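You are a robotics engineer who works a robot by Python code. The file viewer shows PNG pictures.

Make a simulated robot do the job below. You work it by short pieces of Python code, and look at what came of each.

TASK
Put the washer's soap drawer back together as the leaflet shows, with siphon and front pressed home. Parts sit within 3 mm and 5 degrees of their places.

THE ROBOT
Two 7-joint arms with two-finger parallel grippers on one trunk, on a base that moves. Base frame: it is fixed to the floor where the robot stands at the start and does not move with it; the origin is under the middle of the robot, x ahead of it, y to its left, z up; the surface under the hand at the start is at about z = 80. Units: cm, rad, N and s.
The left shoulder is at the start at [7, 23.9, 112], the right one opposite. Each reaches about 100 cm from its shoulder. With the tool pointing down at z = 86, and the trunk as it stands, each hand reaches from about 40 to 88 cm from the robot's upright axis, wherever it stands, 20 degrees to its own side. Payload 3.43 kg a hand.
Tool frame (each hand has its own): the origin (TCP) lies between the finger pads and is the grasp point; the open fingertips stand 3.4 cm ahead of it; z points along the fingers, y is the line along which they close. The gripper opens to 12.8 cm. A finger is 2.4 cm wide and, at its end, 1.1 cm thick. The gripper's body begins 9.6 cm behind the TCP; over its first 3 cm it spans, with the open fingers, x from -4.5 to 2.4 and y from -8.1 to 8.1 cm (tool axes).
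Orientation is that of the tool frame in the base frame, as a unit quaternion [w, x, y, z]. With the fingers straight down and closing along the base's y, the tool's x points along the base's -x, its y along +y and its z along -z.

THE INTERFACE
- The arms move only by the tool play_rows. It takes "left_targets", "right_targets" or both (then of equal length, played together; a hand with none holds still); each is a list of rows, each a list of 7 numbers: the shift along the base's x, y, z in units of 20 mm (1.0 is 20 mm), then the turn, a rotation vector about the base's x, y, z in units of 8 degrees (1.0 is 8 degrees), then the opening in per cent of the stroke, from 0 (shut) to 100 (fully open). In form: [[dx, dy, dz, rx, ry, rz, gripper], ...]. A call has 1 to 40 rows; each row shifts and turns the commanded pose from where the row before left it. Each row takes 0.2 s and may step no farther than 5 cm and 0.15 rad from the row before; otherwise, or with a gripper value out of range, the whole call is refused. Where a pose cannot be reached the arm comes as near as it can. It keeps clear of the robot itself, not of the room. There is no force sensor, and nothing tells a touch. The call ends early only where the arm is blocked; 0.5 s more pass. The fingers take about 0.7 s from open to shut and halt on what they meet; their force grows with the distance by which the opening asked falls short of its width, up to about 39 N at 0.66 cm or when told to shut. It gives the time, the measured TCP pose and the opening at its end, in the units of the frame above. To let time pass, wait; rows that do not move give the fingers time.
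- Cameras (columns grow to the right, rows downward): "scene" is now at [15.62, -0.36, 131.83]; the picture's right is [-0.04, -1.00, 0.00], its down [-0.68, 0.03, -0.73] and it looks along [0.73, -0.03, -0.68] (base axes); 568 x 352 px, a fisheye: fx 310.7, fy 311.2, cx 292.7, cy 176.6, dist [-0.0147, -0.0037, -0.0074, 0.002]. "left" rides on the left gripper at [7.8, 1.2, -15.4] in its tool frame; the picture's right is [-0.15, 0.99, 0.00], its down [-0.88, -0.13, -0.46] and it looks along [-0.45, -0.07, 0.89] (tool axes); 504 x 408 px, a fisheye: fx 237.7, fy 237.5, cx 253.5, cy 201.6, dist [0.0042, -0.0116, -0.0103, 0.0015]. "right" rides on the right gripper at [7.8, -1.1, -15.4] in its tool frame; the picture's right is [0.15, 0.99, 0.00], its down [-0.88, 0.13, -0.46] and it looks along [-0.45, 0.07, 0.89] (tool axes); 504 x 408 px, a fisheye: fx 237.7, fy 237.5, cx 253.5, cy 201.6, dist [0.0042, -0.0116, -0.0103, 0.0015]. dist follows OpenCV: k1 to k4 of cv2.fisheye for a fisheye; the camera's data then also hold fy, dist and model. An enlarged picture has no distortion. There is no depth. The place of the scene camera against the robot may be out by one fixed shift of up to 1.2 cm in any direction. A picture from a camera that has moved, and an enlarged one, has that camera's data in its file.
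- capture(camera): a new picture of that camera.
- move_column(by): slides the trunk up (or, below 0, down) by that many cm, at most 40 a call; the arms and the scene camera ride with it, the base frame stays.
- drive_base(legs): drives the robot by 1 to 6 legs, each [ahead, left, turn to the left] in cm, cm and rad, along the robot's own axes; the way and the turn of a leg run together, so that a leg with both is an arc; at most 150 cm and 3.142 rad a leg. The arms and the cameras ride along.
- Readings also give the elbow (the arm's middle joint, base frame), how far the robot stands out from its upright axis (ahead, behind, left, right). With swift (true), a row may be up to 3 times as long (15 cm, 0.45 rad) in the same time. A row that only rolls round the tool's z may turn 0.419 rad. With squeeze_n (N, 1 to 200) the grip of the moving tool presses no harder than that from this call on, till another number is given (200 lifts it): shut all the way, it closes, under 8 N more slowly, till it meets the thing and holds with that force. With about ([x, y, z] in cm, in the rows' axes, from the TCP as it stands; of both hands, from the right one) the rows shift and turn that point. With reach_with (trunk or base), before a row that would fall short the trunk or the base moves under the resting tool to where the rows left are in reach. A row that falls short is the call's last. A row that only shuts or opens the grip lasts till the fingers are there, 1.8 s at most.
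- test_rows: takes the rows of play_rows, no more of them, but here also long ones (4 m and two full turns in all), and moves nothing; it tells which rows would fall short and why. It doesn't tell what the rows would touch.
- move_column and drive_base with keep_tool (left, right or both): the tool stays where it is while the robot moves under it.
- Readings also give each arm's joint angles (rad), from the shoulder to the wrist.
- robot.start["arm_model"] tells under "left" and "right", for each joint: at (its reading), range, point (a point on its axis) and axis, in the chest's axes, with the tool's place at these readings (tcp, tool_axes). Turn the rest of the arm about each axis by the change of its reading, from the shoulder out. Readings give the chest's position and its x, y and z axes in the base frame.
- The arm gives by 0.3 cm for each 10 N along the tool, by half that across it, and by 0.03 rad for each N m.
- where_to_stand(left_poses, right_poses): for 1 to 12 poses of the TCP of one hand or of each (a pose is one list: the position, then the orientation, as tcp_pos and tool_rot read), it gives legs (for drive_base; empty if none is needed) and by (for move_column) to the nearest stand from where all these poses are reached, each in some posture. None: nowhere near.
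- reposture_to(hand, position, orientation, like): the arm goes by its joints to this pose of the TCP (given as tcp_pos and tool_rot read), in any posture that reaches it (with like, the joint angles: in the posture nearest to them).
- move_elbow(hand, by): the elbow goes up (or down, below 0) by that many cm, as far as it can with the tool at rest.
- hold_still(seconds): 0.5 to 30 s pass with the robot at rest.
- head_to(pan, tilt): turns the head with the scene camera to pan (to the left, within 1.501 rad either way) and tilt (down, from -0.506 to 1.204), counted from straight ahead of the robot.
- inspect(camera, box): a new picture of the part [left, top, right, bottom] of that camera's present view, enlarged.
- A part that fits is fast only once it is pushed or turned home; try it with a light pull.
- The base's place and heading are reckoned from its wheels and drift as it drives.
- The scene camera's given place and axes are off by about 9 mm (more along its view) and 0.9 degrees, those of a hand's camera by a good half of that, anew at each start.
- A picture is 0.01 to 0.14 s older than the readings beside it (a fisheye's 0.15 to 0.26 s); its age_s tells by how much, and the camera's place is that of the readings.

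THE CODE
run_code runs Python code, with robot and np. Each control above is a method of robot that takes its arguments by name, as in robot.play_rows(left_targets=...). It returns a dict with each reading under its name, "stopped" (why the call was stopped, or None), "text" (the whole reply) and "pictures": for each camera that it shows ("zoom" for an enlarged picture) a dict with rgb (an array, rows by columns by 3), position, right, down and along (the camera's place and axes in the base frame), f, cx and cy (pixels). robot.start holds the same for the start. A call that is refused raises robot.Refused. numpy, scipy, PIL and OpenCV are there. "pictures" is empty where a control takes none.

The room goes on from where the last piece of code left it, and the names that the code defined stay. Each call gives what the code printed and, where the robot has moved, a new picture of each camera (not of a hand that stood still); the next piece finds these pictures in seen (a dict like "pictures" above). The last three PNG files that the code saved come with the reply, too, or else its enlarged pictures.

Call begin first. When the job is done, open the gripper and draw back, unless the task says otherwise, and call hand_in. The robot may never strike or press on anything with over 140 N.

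Request:
begin()

```text
The code runs in /workdir/runs/start0.
time: 0.0
left_tcp_pos: [51.51, 30.49, 107.87]
left_tool_rot: [-0.002, 0.0, 1.0, 0.0]
left_finger_gap: 12.82
left_joint angles: [1.684, 0.916, -1.148, 1.958, 1.847, -2.011, 1.119]
left_elbow: [35.09, 55.86, 116.47]
right_tcp_pos: [49.98, -15.47, 106.22]
right_tool_rot: [-0.001, -0.001, 1.0, 0.0]
right_finger_gap: 12.78
right_joint angles: [1.609, 0.588, -1.084, 2.021, -1.306, 2.009, -1.641]
right_elbow: [44.3, -45.34, 115.11]
trunk travel left (down, up): [-60.0, 34.0]
robot x, y, heading: [0.3, -0.43, 0.003]
stands out: [57.0, 29.9, 64.4, 53.3]
chest position: [0.43, 0.04, 112.03]
chest axes: [[1.0, 0.0, -0.004], [0.0, 1.0, -0.0006], [0.004, 0.0006, 1.0]]
head pan, tilt: [-0.044, 0.75]
at 0 s; pictures: scene, right, left
```

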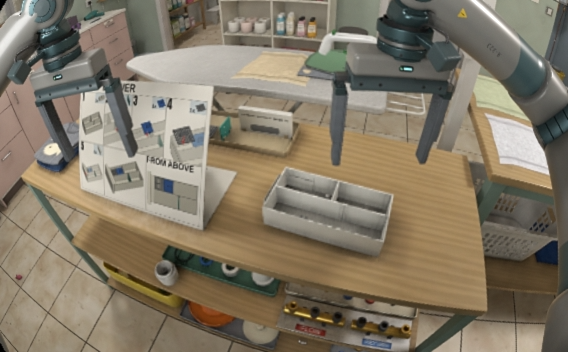

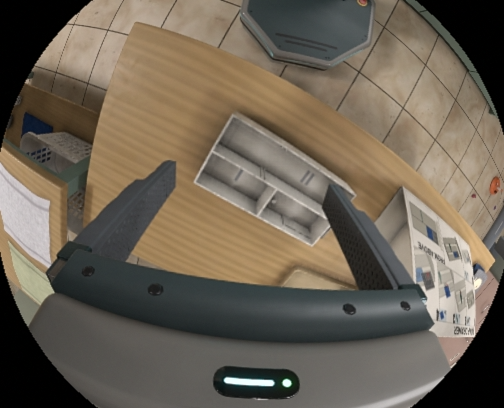

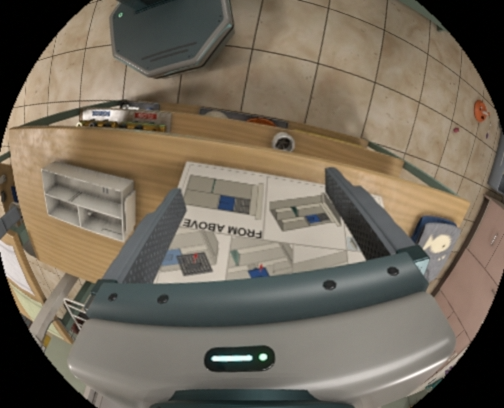

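```python
print(robot.start.keys())
print(robot.start['arm_model'])
from PIL import Image
import os
def save(p,name,scale=1):
    im=Image.fromarray(np.asarray(p['rgb']).astype(np.uint8))
    if scale!=1: im=im.resize((int(im.width*scale),int(im.height*scale)),Image.LANCZOS)
    im.save(name)
r=robot.inspect(camera='scene',box=[70,75,240,235]); save(r['pictures']['zoom'],'a.png')
print(r['text'], r['pictures']['zoom']['rgb'].shape, {k:v for k,v in r['pictures']['zoom'].items() if k!='rgb'})
r=robot.inspect(camera='scene',box=[200,90,310,170]); save(r['pictures']['zoom'],'b.png')
r=robot.inspect(camera='scene',box=[250,150,410,270]); save(r['pictures']['zoom'],'c.png')
```

```text
dict_keys(['stopped', 'text', 'time', 'left_tcp_pos', 'left_tool_rot', 'left_finger_gap', 'left_joint angles', 'left_elbow', 'right_tcp_pos', 'right_tool_rot', 'right_finger_gap', 'right_joint angles', 'right_elbow', 'trunk travel left (down, up)', 'robot x, y, heading', 'stands out', 'chest position', 'chest axes', 'head pan, tilt', 'pictures', 'arm_model'])
{'left': {'at': [1.68424, 0.9163, -1.14912, 1.95756, 1.84603, -2.01027, 1.11823], 'range': [[-1.15192, 2.96706], [-0.40143, 2.56563], [-2.56563, 2.56563], [0.03491, 2.51327], [-2.86234, 2.86234], [-2.00713, 2.00713], [-3.00197, 3.00197]], 'point': [[6.55, 16.26, 0.07], [6.55, 23.88, 0.08], [14.32, 34.07, 1.0], [34.64, 56.05, 4.76], [41.53, 49.0, 10.19], [50.53, 30.37, 19.97], [50.57, 30.37, 14.47]], 'axis': [[0.0, -1.0, -0.0006], [-0.1173, -0.0006, 0.9931], [-0.6046, -0.7933, -0.0718], [0.4295, -0.2487, -0.8682], [-0.3932, 0.8139, -0.4277], [-0.8991, -0.4377, -0.0064], [-0.0068, -0.0007, 1.0]], 'slides': [False, False, False, False, False, False, False], 'tcp': [50.69, 30.38, -3.63], 'tool_axes': [[-1.0, -0.0005, -0.0068], [-0.0005, 1.0, 0.0007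], [0.0068, 0.0007, -1.0]]}, 'right': {'at': [1.60937, 0.58835, -1.08385, 2.02144, -1.30498, 2.0087, -1.64148], 'range': [[-1.15192, 2.96706], [-0.40143, 2.56563], [-2.56563, 2.56563], [0.03491, 2.51327], [-2.86234, 2.86234], [-2.00713, 2.00713], [-3.00197, 3.00197]], 'point': [[6.55, -16.39, 0.05], [6.55, -24.01, 0.05], [17.23, -31.14, 0.5], [43.69, -45.39, 3.15], [47.46, -36.25, 8.53], [48.86, -15.57, 18.25], [48.9, -15.57, 12.75]], 'axis': [[0.0, -1.0, -0.0006], [0.0427, 0.0006, -0.9991], [0.8311, -0.555, 0.0352], [-0.2972, -0.3898, 0.8716], [0.0612, 0.9032, 0.4248], [-0.9975, 0.0709, -0.007], [0.0071, 0.0004, -1.0]], 'slides': [False, False, False, False, False, False, False], 'tcp': [49.02, -15.56, -5.35], 'tool_axes': [[-1.0, 0.0003, -0.0071], [0.0003, 1.0, 0.0004], [0.0071, 0.0004, -1.0]]}}
2.40 times; it has an f, cx and cy of its own (568, 568, 3) {'position': array([ 15.62,  -0.36, 131.83]), 'right': array([-4.280e-02, -9.991e-01,  7.000e-04]), 'down': array([-0.6841,  0.0288, -0.7288]), 'along': array([ 0.7281, -0.0317, -0.6847]), 'f': 746.5, 'cx': 695.9, 'cy': 354.3, 'age_s': 0.249}
at 0 s; pictures: a.png, b.png, c.png
```

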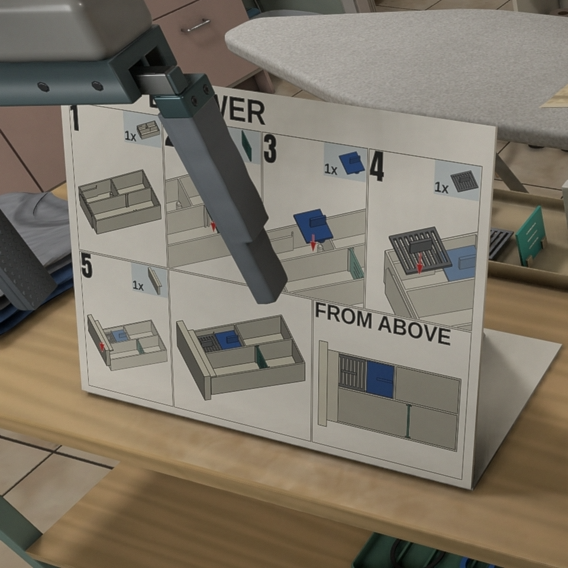

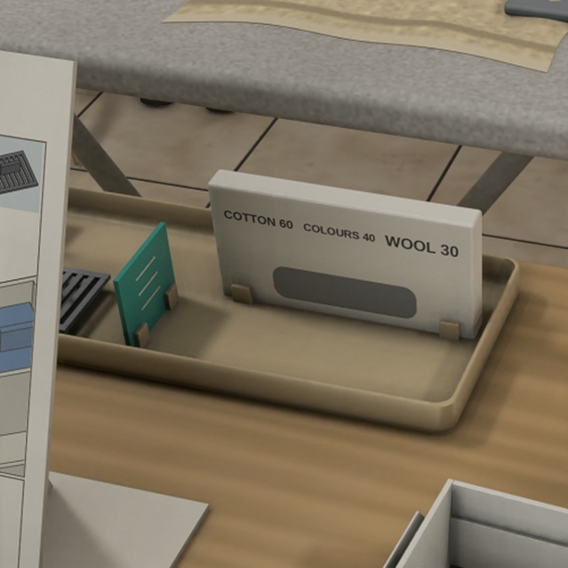

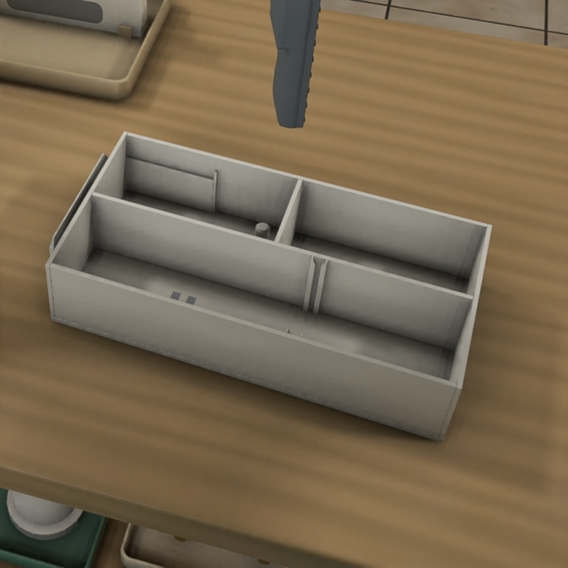

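```python
from scipy.spatial.transform import Rotation as Rot
import cv2, json
S={'last':robot.start}
def q2R(q): return Rot.from_quat([q[1],q[2],q[3],q[0]])
def pose(h):
    r=S['last']; return np.array(r[h+'_tcp_pos'],float), q2R(r[h+'_tool_rot'])
r=robot.play_rows(left_targets=[[0,0.8,1.2,0,0,0,100]]*6); S['last']=r
print(r['text'])
r=robot.inspect(camera='scene',box=[75,80,150,155]); save(r['pictures']['zoom'],'a.png')
r=robot.inspect(camera='scene',box=[135,85,215,165]); save(r['pictures']['zoom'],'b.png')
r=robot.inspect(camera='scene',box=[75,135,155,215]); save(r['pictures']['zoom'],'c.png')
```

```text
time: 2.9
left_tcp_pos: [51.36, 40.11, 122.26]
left_tool_rot: [-0.002, 0.0, 1.0, 0.0]
left_finger_gap: 12.82
left_joint angles: [2.347, 0.969, -1.742, 1.614, 2.049, -2.012, 0.717]
left_elbow: [26.35, 57.25, 130.3]
right_tcp_pos: [49.99, -15.48, 106.24]
right_tool_rot: [-0.001, -0.001, 1.0, -0.001]
right_finger_gap: 12.78
right_joint angles: [1.611, 0.588, -1.084, 2.019, -1.304, 2.011, -1.644]
right_elbow: [44.15, -45.45, 114.89]
left joints allow a turn about the tool's z of: [3.665, -2.443]
trunk travel left (down, up): [-60.0, 34.0]
robot x, y, heading: [0.3, -0.43, 0.003]
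stands out: [57.3, 29.9, 65.3, 53.3]
chest position: [0.4, 0.07, 111.99]
chest axes: [[1.0, 0.0, -0.0038], [0.0, 1.0, -0.0008], [0.0038, 0.0008, 1.0]]
head pan, tilt: [-0.044, 0.75]
at 3 s; pictures: scene, left, a.png, b.png, c.png
```

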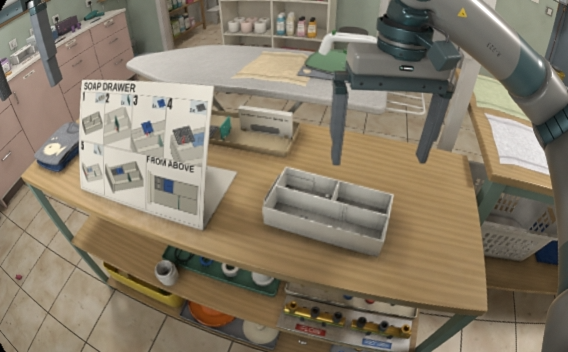

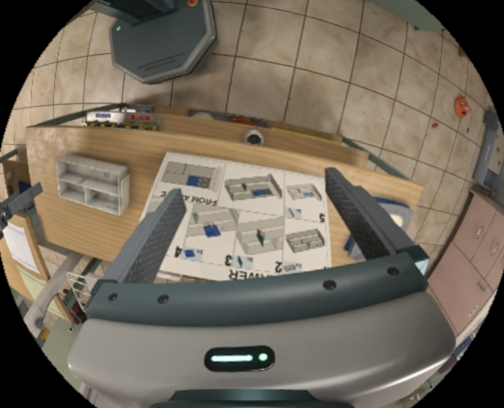

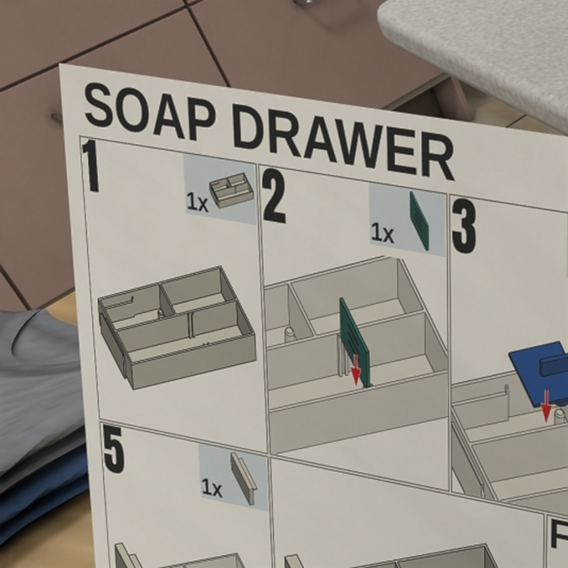

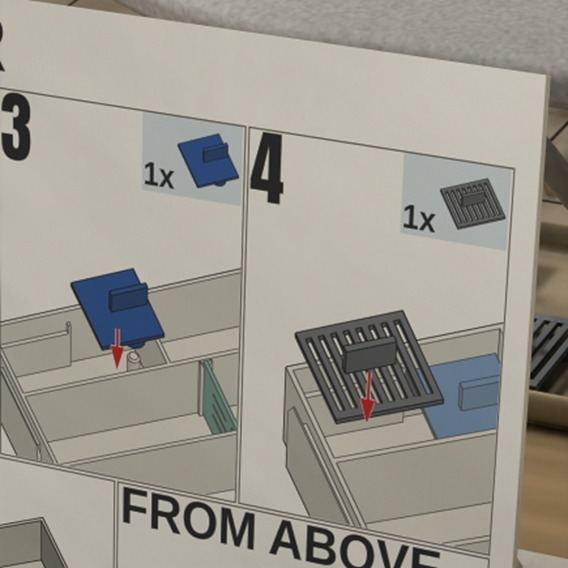

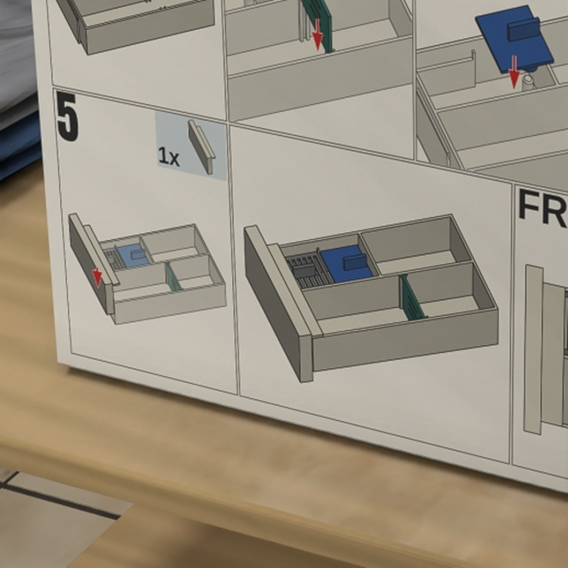

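```python
r=robot.inspect(camera='scene',box=[140,160,205,225]); save(r['pictures']['zoom'],'a.png')
r=robot.inspect(camera='scene',box=[78,142,128,192]); save(r['pictures']['zoom'],'b.png')
r=robot.inspect(camera='left',box=[160,150,330,280]); p=r['pictures']['zoom']; Image.fromarray(p['rgb']).rotate(180).save('c.png')
```

```text
at 3 s; pictures: a.png, b.png, c.png
```

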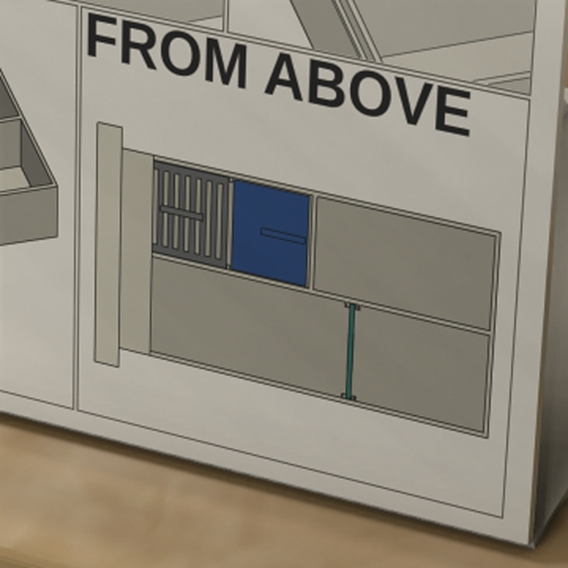

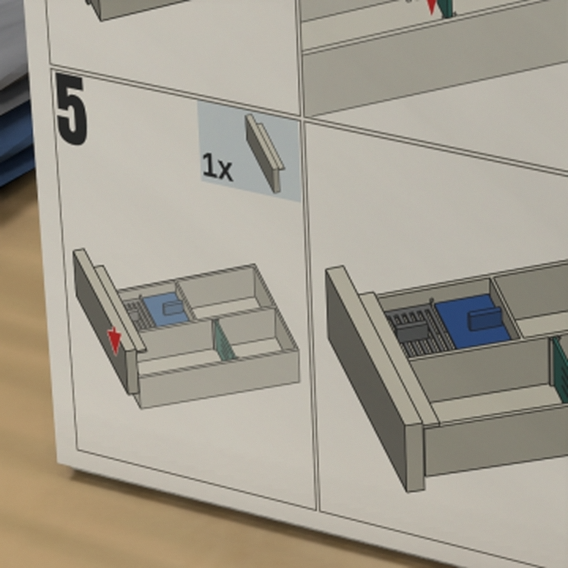

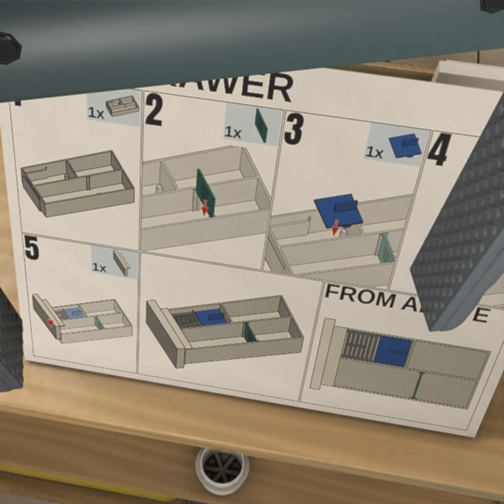

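```python
def ray(p,u,v):
    x=(u-p['cx'])/p['f']; y=(v-p['cy'])/p.get('fy',p['f'])
    if p.get('dist') is not None and len(p.get('dist'))>0:
        k=p['dist']; td=np.hypot(x,y); t=td
        for _ in range(20):
            t=t-(t*(1+k[0]*t**2+k[1]*t**4+k[2]*t**6+k[3]*t**8)-td)/(1+3*k[0]*t**2+5*k[1]*t**4+7*k[2]*t**6+9*k[3]*t**8)
        s=np.sin(t)/td if td>1e-9 else 1
        d=np.array([x*s,y*s,np.cos(t)])
    else: d=np.array([x,y,1.])
    D=d[0]*np.array(p['right'])+d[1]*np.array(p['down'])+d[2]*np.array(p['along'])
    return np.array(p['position'],float),D/np.linalg.norm(D)
def onz(p,u,v,z):
    o,d=ray(p,u,v); return o+d*(z-o[2])/d[2]
def proj(p,P):
    d=np.asarray(P,float)-np.array(p['position']); c=np.array([d@np.array(p['right']),d@np.array(p['down']),d@np.array(p['along'])])
    if p.get('dist') is not None and len(p.get('dist'))>0:
        k=p['dist']; r=np.hypot(c[0],c[1]); t=np.arctan2(r,c[2]); td=t*(1+k[0]*t**2+k[1]*t**4+k[2]*t**6+k[3]*t**8)
        x,y=c[0]/r*td,c[1]/r*td
    else: x,y=c[0]/c[2],c[1]/c[2]
    return np.array([p['cx']+p['f']*x,p['cy']+p.get('fy',p['f'])*y])
def tri(obs):
    A=np.zeros((3,3));b=np.zeros(3);rs=[]
    for p,u,v in obs:
        o,d=ray(p,u,v);M=np.eye(3)-np.outer(d,d);A+=M;b+=M@o;rs.append((o,M))
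    X=np.linalg.solve(A,b)
    return X,[round(float(np.linalg.norm(M@(X-o))),3) for o,M in rs]
np.set_printoptions(precision=2,suppress=True)
sc=seen['scene']; print({k:v for k,v in sc.items() if k!='rgb'})
for n,(u,v,z) in dict(drawerNL=(265,224,80),drawerNR=(379,256,80),trayNR=(288,156,80),trayFR=(298,130,82),leafBR=(203,230,80),leafBL=(82,202,80),leafback=(237,171,80),frontR=(290,138,80.5),frontL=(240,132,80.5),green=(222,141,80.5),tabNR=(487,315,80),tabNL=(20,178,80),tabFR=(467,155,80)).items():
    print(n,onz(sc,u,v,z))
```

```text
{'position': array([ 15.59,  -0.33, 131.79]), 'right': array([-0.04, -1.  ,  0.  ]), 'down': array([-0.68,  0.03, -0.73]), 'along': array([ 0.73, -0.03, -0.68]), 'f': 310.7, 'cx': 292.7, 'cy': 176.6, 'fy': 311.2, 'dist': array([-0.01, -0.  , -0.01,  0.  ]), 'model': 'fisheye', 'age_s': 0.241}
drawerNL [56.33  3.74 80.  ]
drawerNR [ 46.9  -18.95  80.  ]
trayNR [78.61 -1.85 80.  ]
trayFR [87.59 -4.96 82.  ]
leafBR [54.92 17.05 80.  ]
leafBL [63.2  53.56 80.  ]
leafback [73.32 11.14 80.  ]
frontR [85.91 -2.64 80.5 ]
frontL [89.67 11.76 80.5 ]
green [85.6  16.56 80.5 ]
tabNR [ 29.95 -38.75  80.  ]
tabNL [73.89 90.37 80.  ]
tabFR [ 77.95 -55.46  80.  ]
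at 3 s; pictures: none, as the robot has not moved
```

```python
G={'left':100,'right':100}
def upd(r):
    S['last']=r
    if r.get('stopped'): print('STOPPED:',r['stopped'])
    return r
def rows_for(p0,R0,p1,R1,g,step=2.5,rstep=0.12,nmin=1):
    d=np.array(p1,float)-p0; w=(R1*R0.inv()).as_rotvec()
    n=int(max(nmin,np.ceil(np.linalg.norm(d)/step),np.ceil(np.linalg.norm(w)/rstep)))
    return [list(d/n/2)+list(w/n/np.radians(8))+[g] for _ in range(n)]
def show(h):
    p,R=pose(h); r=S['last']
    print(h,'pos',p,'yaw,tilt',ang(R),'gap',r[h+'_finger_gap'],'elbow',r[h+'_elbow'],'j',r[h+'_joint angles'],'t',r['time'])
R0=Rot.from_quat([0,1,0,0])
def Rd(yaw=0,pitch=0,roll=0):
    # yaw about base z (deg); pitch>0 tilts the fingers toward tool -x (forward); roll about the tool x
    return Rot.from_euler('z',yaw,degrees=True)*Rot.from_euler('y',-pitch,degrees=True)*Rot.from_euler('x',roll,degrees=True)*R0
def ang(R):
    e=(R*R0.inv()).as_euler('ZYX',degrees=True); return np.array([e[0],-e[1],e[2]])
def go(h,p=None,R=None,g=None,step=2.5,rstep=0.12,test=False,d=None,quiet=False,**kw):
    p0,Rc=pose(h)
    if p is None: p=p0+(np.array(d,float) if d is not None else 0)
    if R is None: R=Rc
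    if g is not None and not test: G[h]=g
    rows=rows_for(p0,Rc,p,R,G[h],step,rstep)
    if test:
        r=robot.test_rows(**{h+'_targets':rows}); print(r['text']); return r
    for i in range(0,len(rows),40):
        r=upd(robot.play_rows(**{h+'_targets':rows[i:i+40]},**kw))
        if r.get('stopped'): break
    if not quiet: show(h)
    return r
go('left',[74,28,122],Rd(-10,25),test=True)
```

```text
every row is in reach
at 3 s; pictures: scene
```

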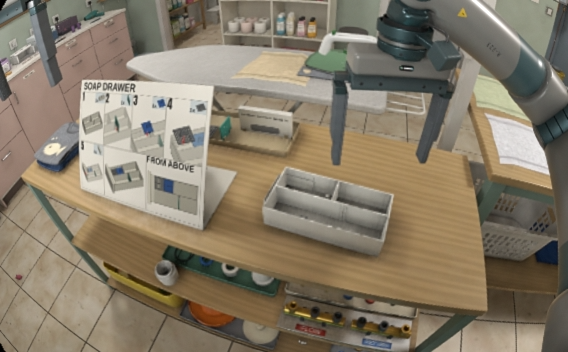

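```python
r=go('left',[80,26,122],Rd(-15,25)); print(r['text']); print(r['pictures'].keys())
```

```text
left pos [ 80.11  25.82 122.21] yaw,tilt [-14.83  24.93  -0.02] gap 12.82 elbow [40.91, 41.2, 131.81] j [2.114, 0.489, -1.747, 0.984, 1.82, -1.477, 0.241] t 6.8
time: 6.8
left_tcp_pos: [80.11, 25.82, 122.21]
left_tool_rot: [0.214, 0.126, 0.968, -0.028]
left_finger_gap: 12.82
left_joint angles: [2.114, 0.489, -1.747, 0.984, 1.82, -1.477, 0.241]
left_elbow: [40.91, 41.2, 131.81]
right_tcp_pos: [49.9, -15.62, 106.3]
right_tool_rot: [-0.001, -0.001, 1.0, -0.001]
right_finger_gap: 12.78
right_joint angles: [1.611, 0.588, -1.084, 2.021, -1.302, 2.011, -1.641]
right_elbow: [43.84, -45.31, 115.03]
left joints allow a turn about the tool's z of: [3.142, -2.793]
trunk travel left (down, up): [-60.0, 34.0]
robot x, y, heading: [0.3, -0.43, 0.003]
stands out: [84.4, 29.9, 49.0, 53.4]
chest position: [0.53, 0.06, 111.86]
chest axes: [[1.0, 0.0, -0.0046], [0.0, 1.0, -0.0002], [0.0046, 0.0002, 1.0]]
head pan, tilt: [-0.044, 0.75]
dict_keys([])
at 7 s; pictures: scene, left
```

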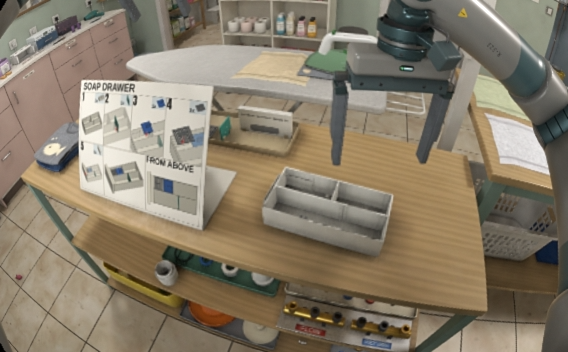

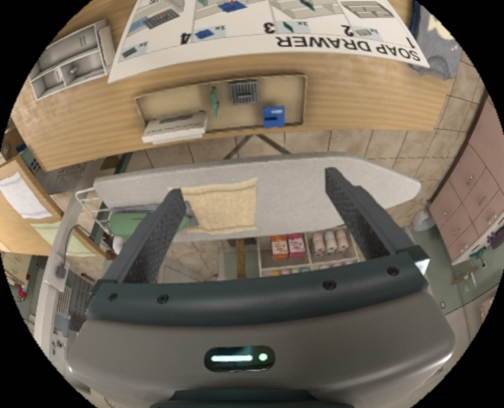

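```python
Z={}
def zoom(cam,box,name,fn=None,scale=1):
    r=robot.inspect(camera=cam,box=[int(round(b)) for b in box]); p=dict(r['pictures']['zoom'])
    if cam!='scene':
        p['tcp'],p['R']=pose(cam)
    p['cam']=cam
    Z[name]=p
    if fn: save(p,fn,scale)
    return p
p=zoom('left',[130,65,220,155],'t1a','a.png',2); 
p=zoom('left',[200,60,300,140],'t1b','b.png',2)
print({k:v for k,v in p.items() if k!='rgb'})
lp=seen['left']
for n,(u,v,z) in dict(blue=(274,116,83),grid=(245,92,82),green=(215,100,84),front=(175,130,86)).items(): print(n,onz(lp,u,v,z))
```

```text
{'position': array([ 67.35,  30.58, 132.92]), 'right': array([0.38, 0.92, 0.06]), 'down': array([ 0.55, -0.28,  0.79]), 'along': array([ 0.74, -0.27, -0.62]), 'f': 1032.6, 'cx': 270.3, 'cy': 746.9, 'age_s': 0.201, 'tcp': array([ 80.11,  25.82, 122.21]), 'R': Rotation.from_matrix(array([[-0.88,  0.26,  0.41],
                            [ 0.23,  0.97, -0.11],
                            [-0.42, -0.  , -0.91]])), 'cam': 'left'}
blue [98.64 26.3  83.  ]
grid [90.23 22.34 82.  ]
green [88.25 15.78 84.  ]
front [89.94  4.08 86.  ]
at 7 s; pictures: a.png, b.png
```

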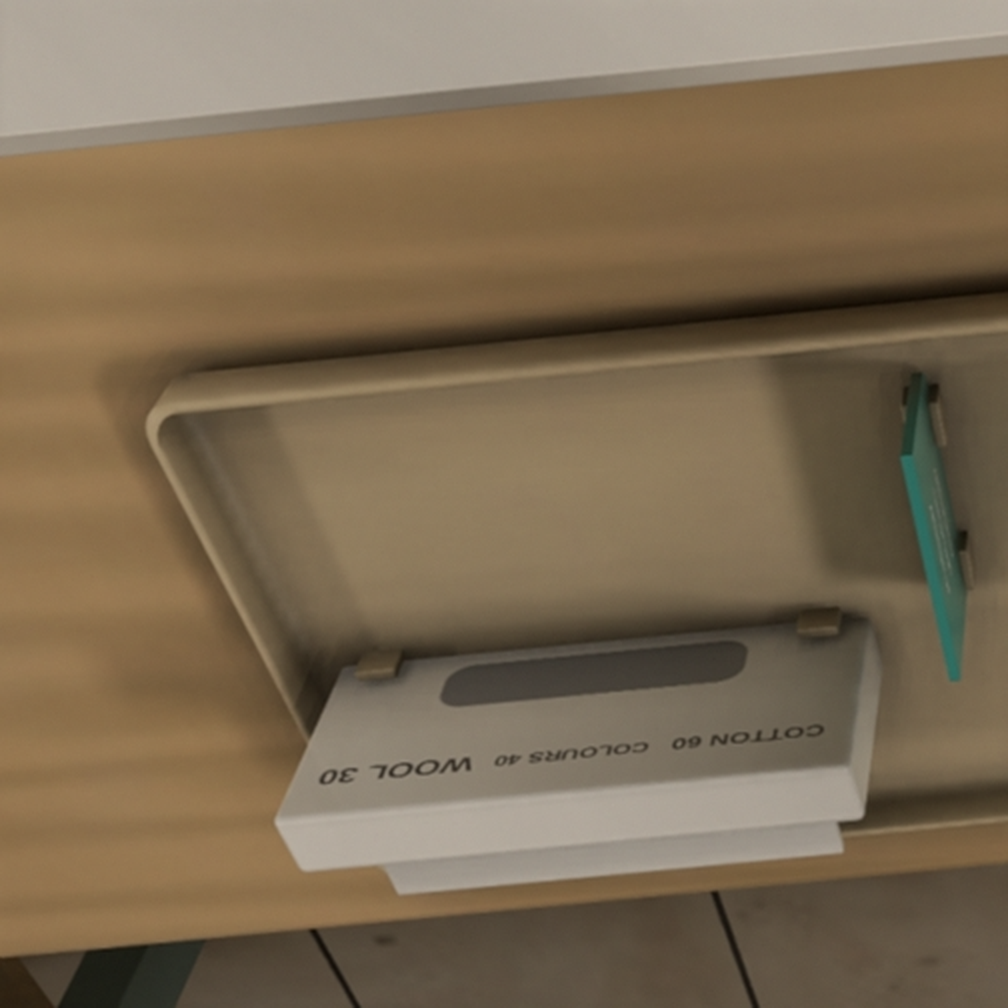

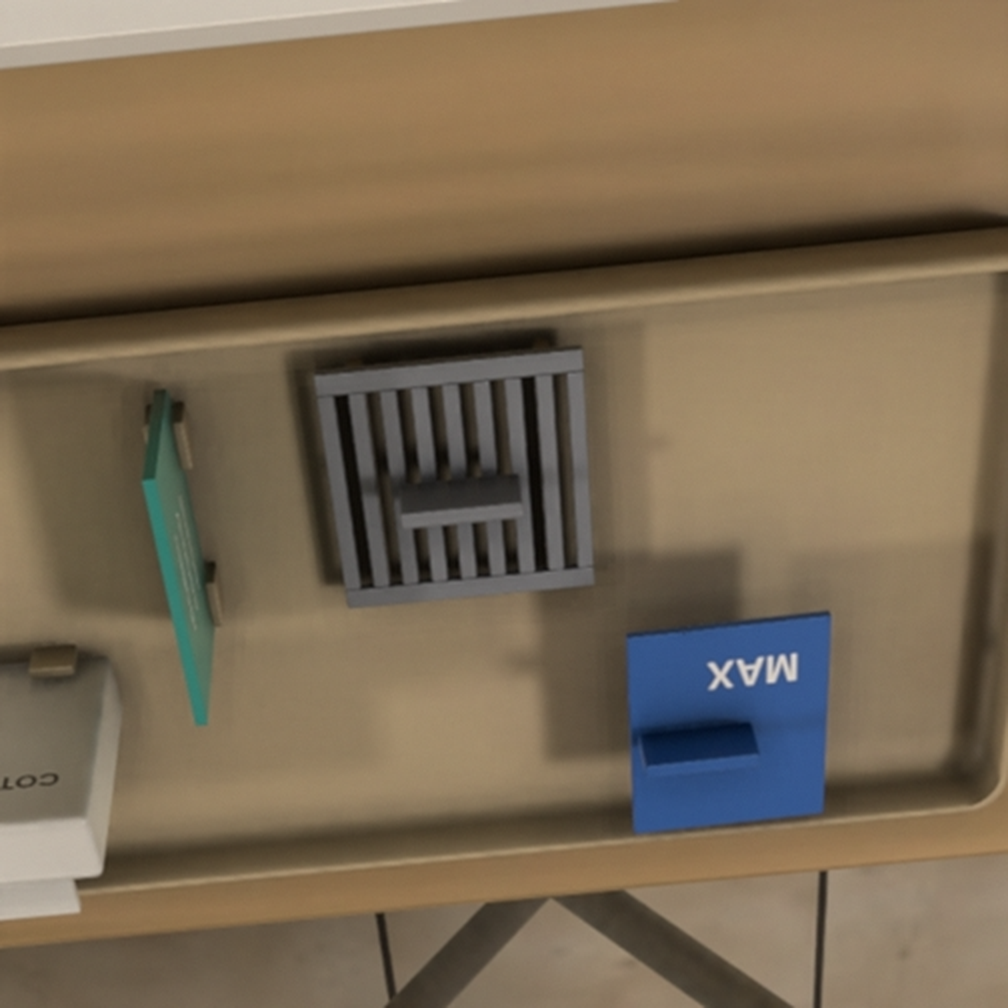

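```python
sc=seen['scene'] if 'scene' in seen else sc
print(tri([(sc,213,85),(lp,108,82)]),tri([(sc,81,81),(lp,431,67)]))
print(tri([(sc,286,166),(lp,36,101)]))
l0=robot.start['pictures']['left']; r0=robot.start['pictures']['right']
print(tri([(l0,153,77),(r0,327,68)]),tri([(l0,197,67),(r0,368,46)]),tri([(l0,113,53),(r0,277,59)]))
def q(R): x=R.as_quat(); return [x[3],x[0],x[1],x[2]]
for yaw in (70,-110):
  r=robot.where_to_stand(left_poses=[[98.6,26.3,88]+q(Rd(yaw)),[98.6,26.3,100]+q(Rd(yaw)),[59,-4,90]+q(Rd(yaw)),[53,-12,90]+q(Rd(-22)),[88,16,88]+q(Rd(-20))]); print(r['text'])
  r=robot.where_to_stand(right_poses=[[98.6,26.3,88]+q(Rd(yaw)),[98.6,26.3,100]+q(Rd(yaw)),[59,-4,90]+q(Rd(yaw)),[53,-12,90]+q(Rd(-22)),[88,16,88]+q(Rd(-20))]); print(r['text'])
save(r0,'a.png',2); save(l0,'b.png',2)
```

```text
(array([ 69.14,  12.33, 106.23]), [0.228, 0.228]) (array([ 83.35,  53.21, 105.3 ]), [0.041, 0.041])
(array([59.47, -3.77, 98.27]), [4.605, 4.605])
(array([32.68,  2.83, 53.22]), [0.83, 0.83]) (array([27.8 , 15.07, 54.01]), [6.573, 6.573]) (array([26.93, -9.97, 54.52]), [5.833, 5.833])
legs: [[15.0, 15.0, 0.0], [0.0, 0.0, -1.047]]
by: 0.0
legs: [[22.5, 37.5, 0.0], [0.0, 0.0, 0.524]]
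by: 10.0
legs: [[15.0, 15.0, 0.0], [0.0, 0.0, -1.047]]
by: 0.0
legs: [[22.5, 37.5, 0.0], [0.0, 0.0, 0.524]]
by: 10.0
at 7 s; pictures: scene, a.png, b.png
```

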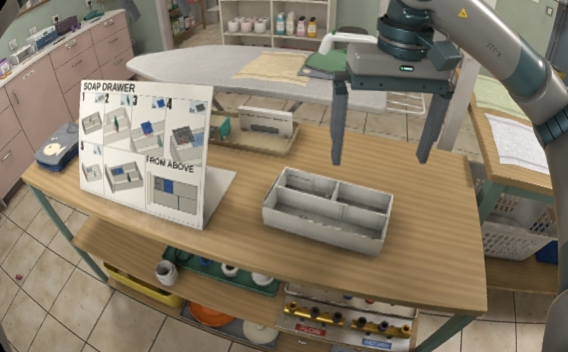

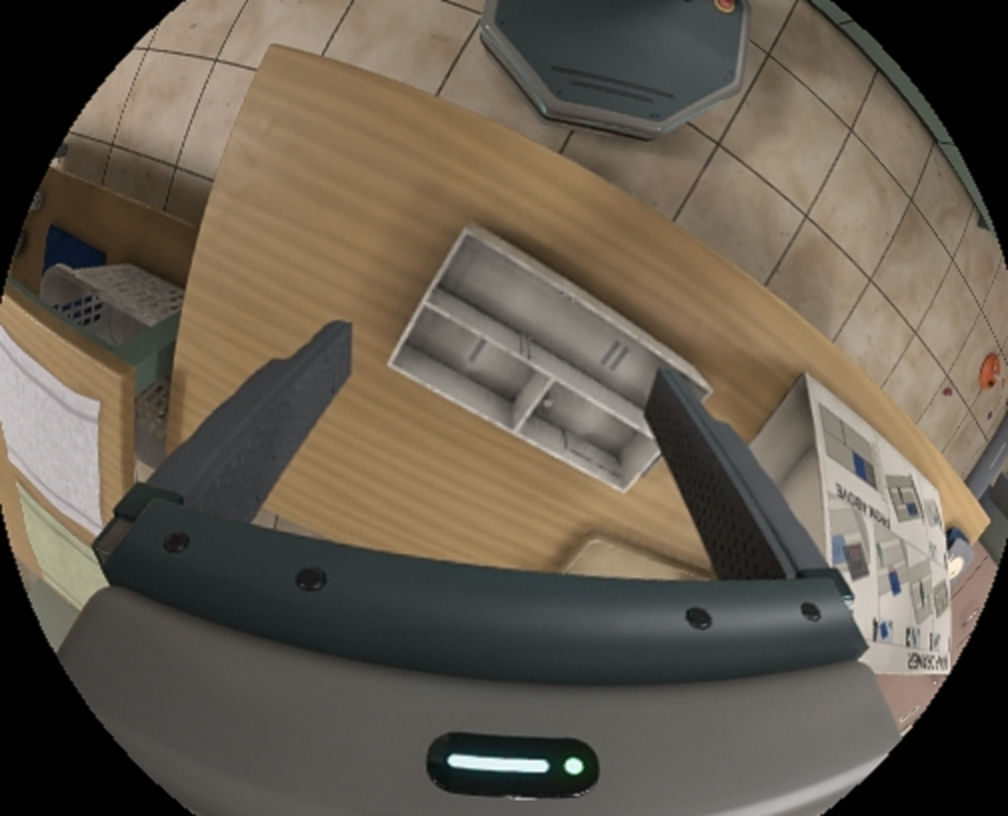

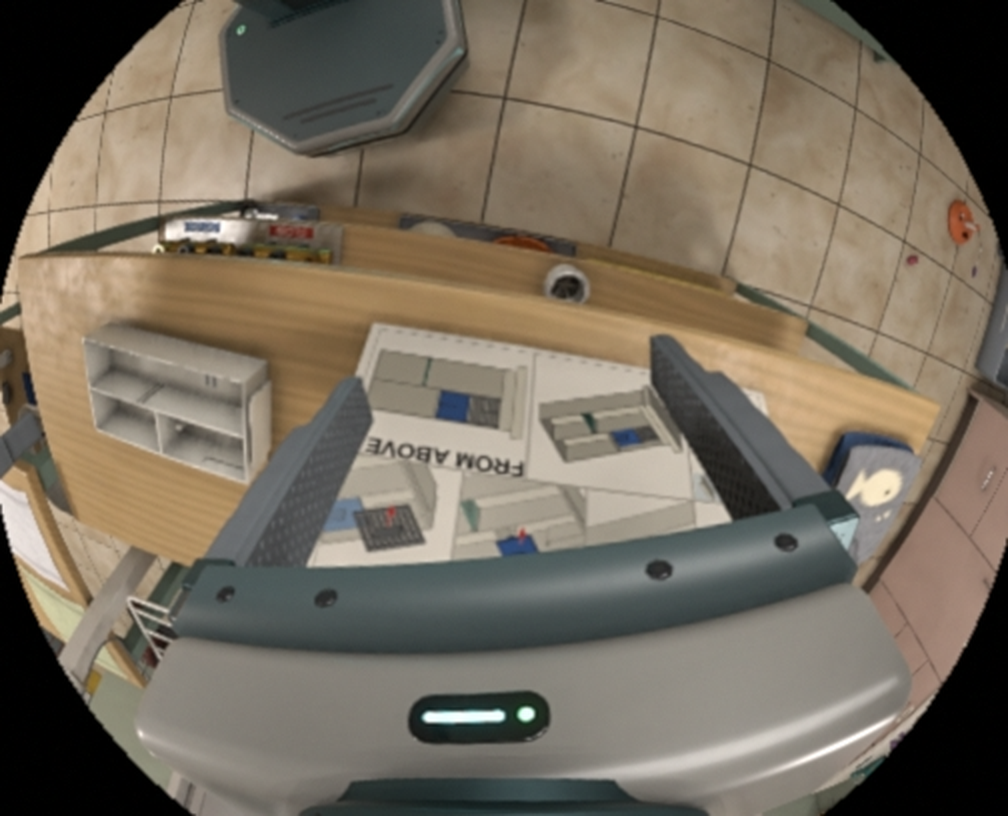

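```python
for a,b in [((548,112),(300,148)),((655,132),(392,128)),((482,33),(228,112)),((740,88),(462,50))]:
    print(tri([(r0,a[0]/2,a[1]/2),(l0,b[0]/2,b[1]/2)]))
s0=robot.start['pictures']['scene']
X,e=tri([(s0,166,267),(l0,566/2,283/2)]); print('cup',X,e)
X,e=tri([(s0,72,240),(l0,806/2,325/2)]); print('shelf',X,e)
X,e=tri([(s0,20,172),(l0,938/2,408/2)]); print('tab',X,e)
X,e=tri([(s0,487,311),(l0,22/2,258/2),(r0,272/2,45/2)]); print('tab',X,e)
for z in (45,50,55):
  for u,v in [(340,225),(640,255),(806,320)]:
    P=onz(l0,u/2,v/2,z); print(z,P,P[0]*.947-P[1]*.322)
```

```text
(array([ 27.19, -10.68,  22.97]), [0.136, 0.136])
(array([27.86, 10.68, 25.65]), [1.075, 1.075])
(array([ 12.78, -25.88,  25.41]), [0.379, 0.379])
(array([13.46, 26.9 , 26.77]), [1.939, 1.939])
cup [61.72 37.82 50.61] [0.916, 0.916]
shelf [75.55 87.67 43.35] [0.263, 0.263]
tab [73.25 87.04 83.28] [0.096, 0.096]
tab [ 30.98 -40.08  78.83] [0.205, 0.809, 0.994]
45 [46.02  3.02 45.  ] 42.60734250703279
45 [58.88 52.05 45.  ] 39.00010370638141
45 [73.68 86.62 45.  ] 41.88493958119455
50 [45.88  4.85 50.  ] 41.882950826083174
50 [57.92 50.75 50.  ] 38.50602991590884
50 [71.77 83.12 50.  ] 41.20667246453036
55 [45.73  6.68 55.  ] 41.15855914513357
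55 [56.95 49.45 55.  ] 38.011956125436264
55 [69.86 79.61 55.  ] 40.52840534786618
at 7 s; pictures: none, as the robot has not moved
```

```python
upd(robot.move_column(by=12))
go('left',[62,28,130],Rd(0,0))
r=upd(robot.drive_base(legs=[[11.5,16,0],[0,0,-0.8]])); print(r['text'])
r=upd(robot.head_to(pan=0.6,tilt=0.85))
```

```text
left pos [ 61.65  28.27 130.14] yaw,tilt [-0.    0.57  0.11] gap 12.82 elbow [35.07, 48.41, 145.2] j [2.246, 0.674, -1.85, 1.449, 2.054, -1.782, 0.75] t 11.0
time: 14.8
left_tcp_pos: [74.87, -7.54, 130.08]
left_tool_rot: [0.001, 0.385, 0.923, -0.001]
left_finger_gap: 12.82
left_joint angles: [2.243, 0.67, -1.85, 1.44, 2.059, -1.787, 0.747]
left_elbow: [70.38, 25.12, 144.94]
right_tcp_pos: [35.57, -30.0, 118.26]
right_tool_rot: [0.0, 0.384, 0.923, 0.0]
right_finger_gap: 12.78
right_joint angles: [1.613, 0.586, -1.082, 2.019, -1.3, 2.011, -1.639]
right_elbow: [10.52, -46.75, 127.0]
trunk travel left (down, up): [-71.8, 22.2]
robot x, y, heading: [11.62, 16.44, -0.783]
stands out: [67.2, 29.9, 56.5, 53.2]
chest position: [11.69, 15.97, 123.85]
chest axes: [[0.706, -0.7082, -0.0042], [0.7082, 0.706, -0.0009], [0.0036, -0.0024, 1.0]]
head pan, tilt: [-0.044, 0.75]
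at 16 s; pictures: scene, right, left
```

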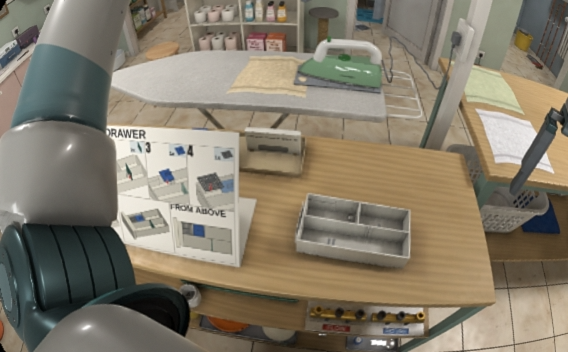

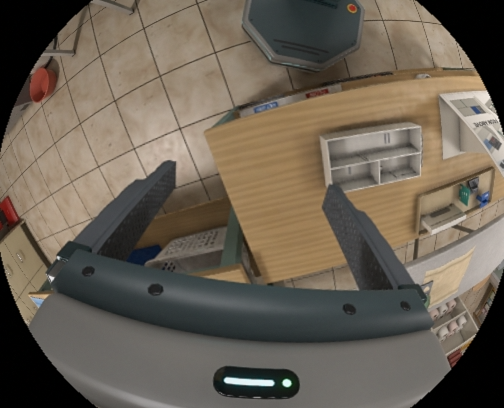

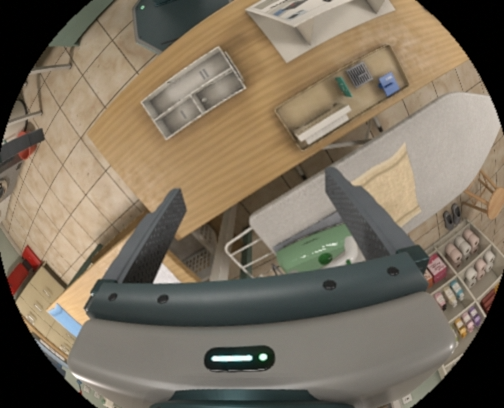

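```python
lp=seen['left']; rp=seen['right']; sc=seen['scene']
for a,b,c in [((141,101),(325,139),(410,256)),((217,47),(421,126),(296,240)),((165,139),(333,192),(410,208)),((245,88),(421,175),(306,193))]:
    print(tri([(lp,)+a,(rp,)+b,(sc,)+c]))
go('left',[59,-8,100],Rd(-22),test=True)
```

```text
(array([ 46.8 , -19.3 ,  85.25]), [0.423, 0.491, 0.462])
(array([56.41,  3.42, 85.74]), [0.994, 0.474, 0.63])
(array([ 58.37, -24.12,  85.85]), [0.665, 0.537, 0.475])
(array([68.3 , -1.34, 85.74]), [0.944, 0.386, 0.671])
every row is in reach
at 16 s; pictures: scene
```

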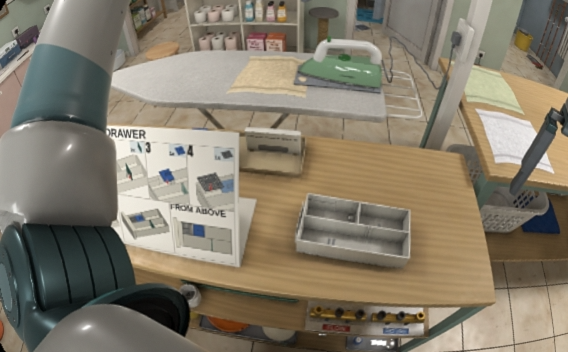

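```python
def zoomat(cam,P,half,name,fn=None,scale=2):
    # enlarge round the world point P, half = half-width in px
    c=robot.capture(camera=cam)['pictures'][cam]
    u,v=proj(c,P); H,W=c['rgb'].shape[:2]
    u=min(max(u,half),W-half); v=min(max(v,half),H-half)
    return zoom(cam,[u-half,v-half,u+half,v+half],name,fn,scale)
DC=np.array([57.5,-10.3,85.7])
go('left',[60,-11,102],Rd(-22))
p=zoomat('left',DC,105,'d1','a.png')
```

```text
left pos [ 60.29 -10.93 101.97] yaw,tilt [-21.9    0.13  -0.09] gap 12.82 elbow [72.96, 18.65, 136.35] j [1.953, 0.593, -2.026, 2.014, 1.761, -1.23, 1.721] t 20.2
at 20 s; pictures: scene, left, a.png
```

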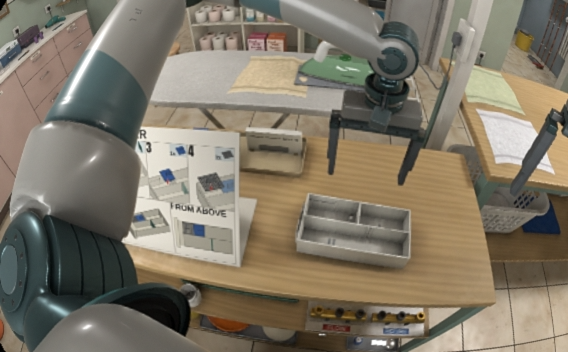

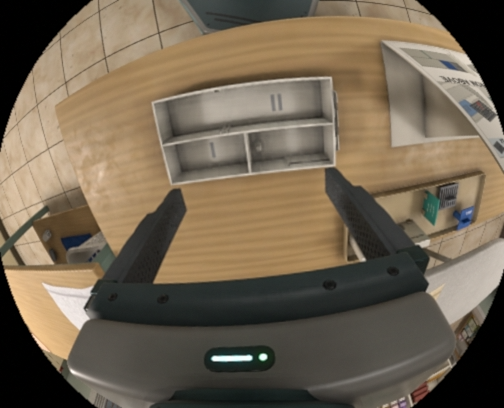

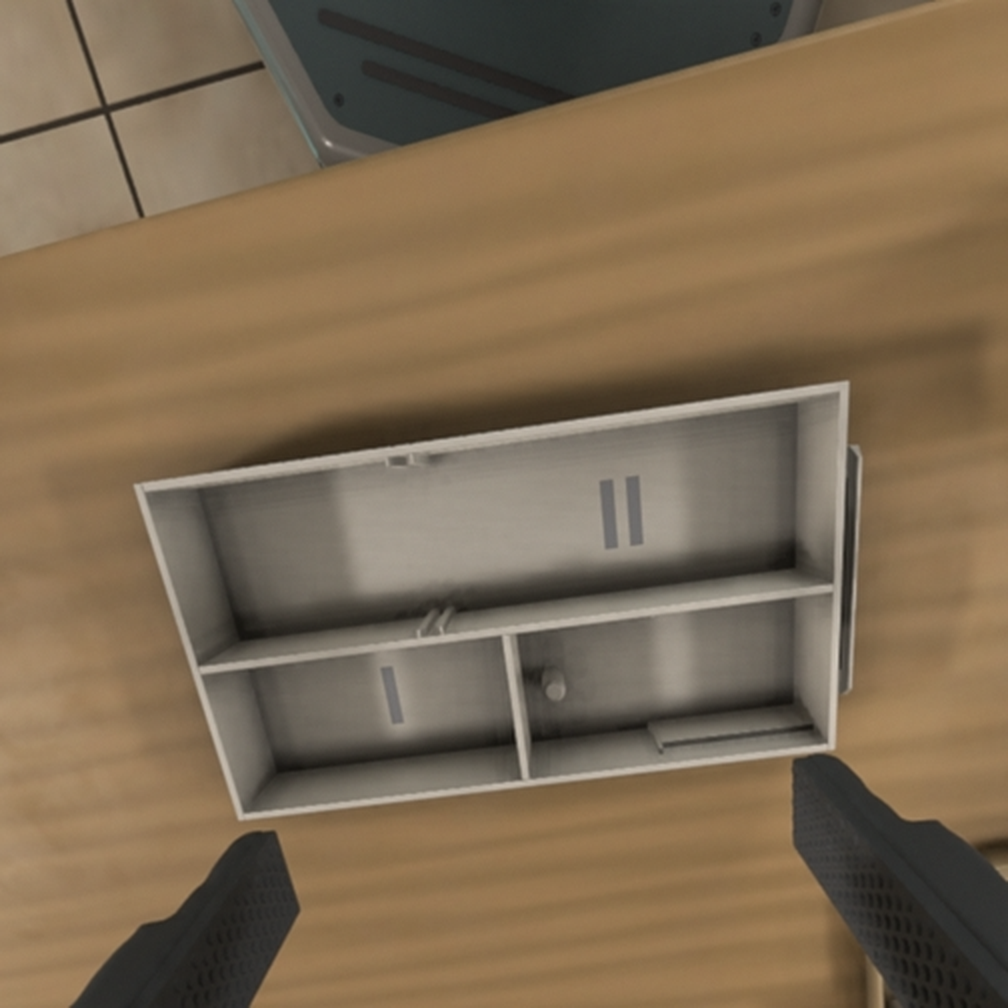

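```python
go('left',[57,-13,102],Rd(-112))
p=zoomat('left',DC,105,'d2','a.png')
go('left',[55,-9,102],Rd(-202),test=True)
go('left',[55,-9,102],Rd(-202))
p=zoomat('left',DC,105,'d3','b.png')
```

```text
left pos [ 56.83 -13.14 102.02] yaw,tilt [-112.02   -0.35    0.1 ] gap 12.82 elbow [72.7, 15.6, 133.95] j [1.878, 0.532, -1.904, 2.007, 1.742, -1.311, 0.239] t 23.5
every row is in reach
left pos [ 54.85  -8.92 102.04] yaw,tilt [157.85   0.16  -0.2 ] gap 12.82 elbow [73.84, 18.23, 132.54] j [1.831, 0.607, -1.831, 2.157, 1.688, -1.365, -1.234] t 26.9
at 27 s; pictures: scene, left, a.png, b.png
```

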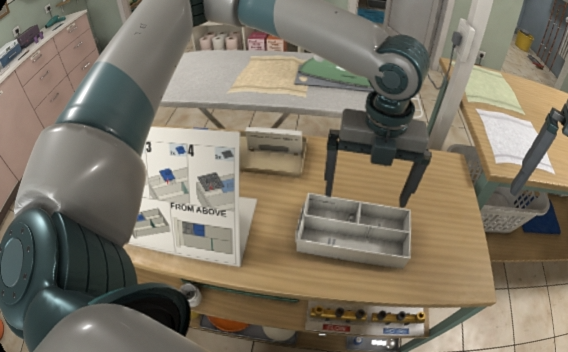

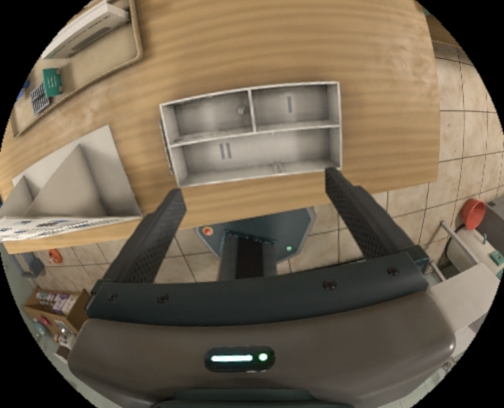

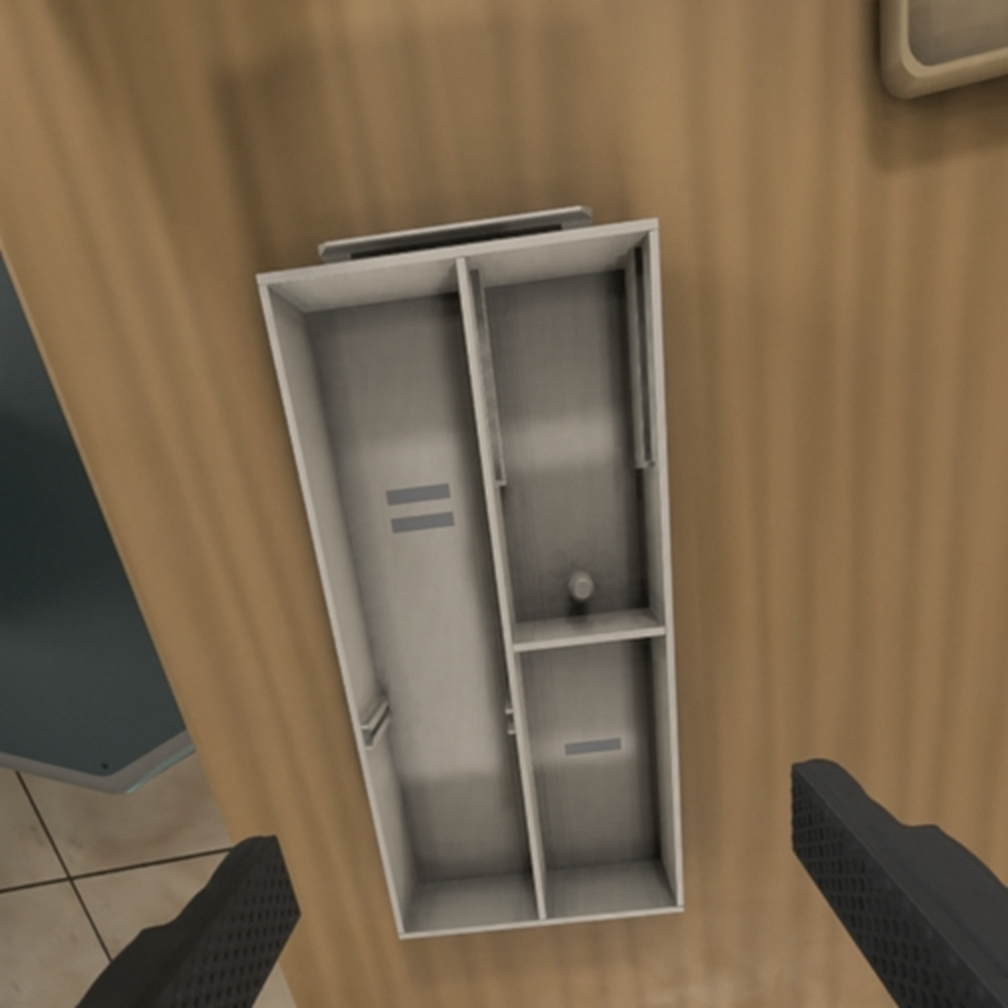

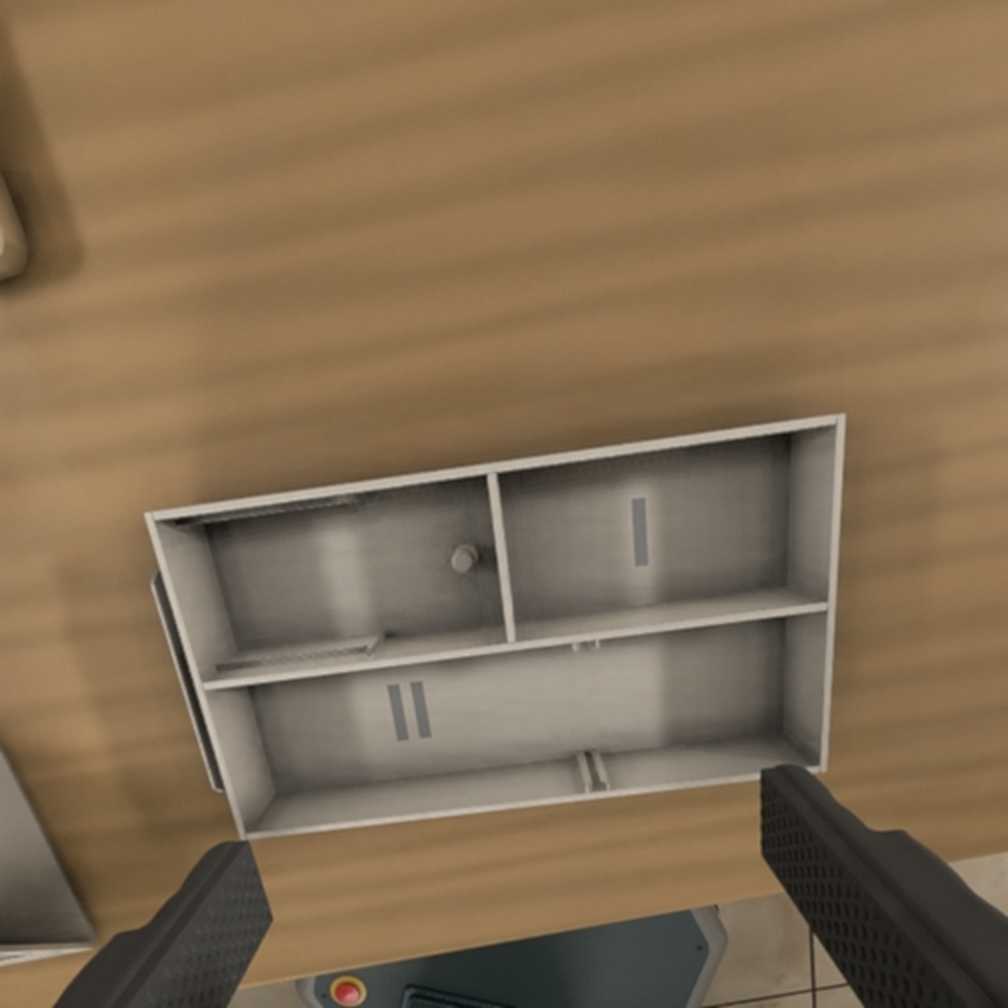

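```python
def Dw(u,v,z):  # rough drawer frame
    a=np.radians(-22.8); eu=np.array([np.sin(a),-np.cos(a),0]); ev=np.array([np.cos(a),np.sin(a),0])
    return np.array([56.4,3.4,0])+u*eu+v*ev+np.array([0,0,z])
zoomat('left',Dw(15.5,3,84),42,'d3s','a.png')
go('left',[58,-6,103],Rd(-112,20))
p=zoomat('left',DC,105,'d4')
zoomat('left',Dw(0,6.3,83),60,'d4r','b.png')
zoomat('left',Dw(8,9,83),50,'d4p','c.png')
```

```text
left pos [ 58.13  -6.03 103.04] yaw,tilt [-111.79   20.07    0.05] gap 12.82 elbow [75.84, 31.81, 129.8] j [1.806, 0.935, -1.822, 2.3, 1.56, -1.089, 0.197] t 30.2
at 30 s; pictures: scene, left, a.png, b.png, c.png
```

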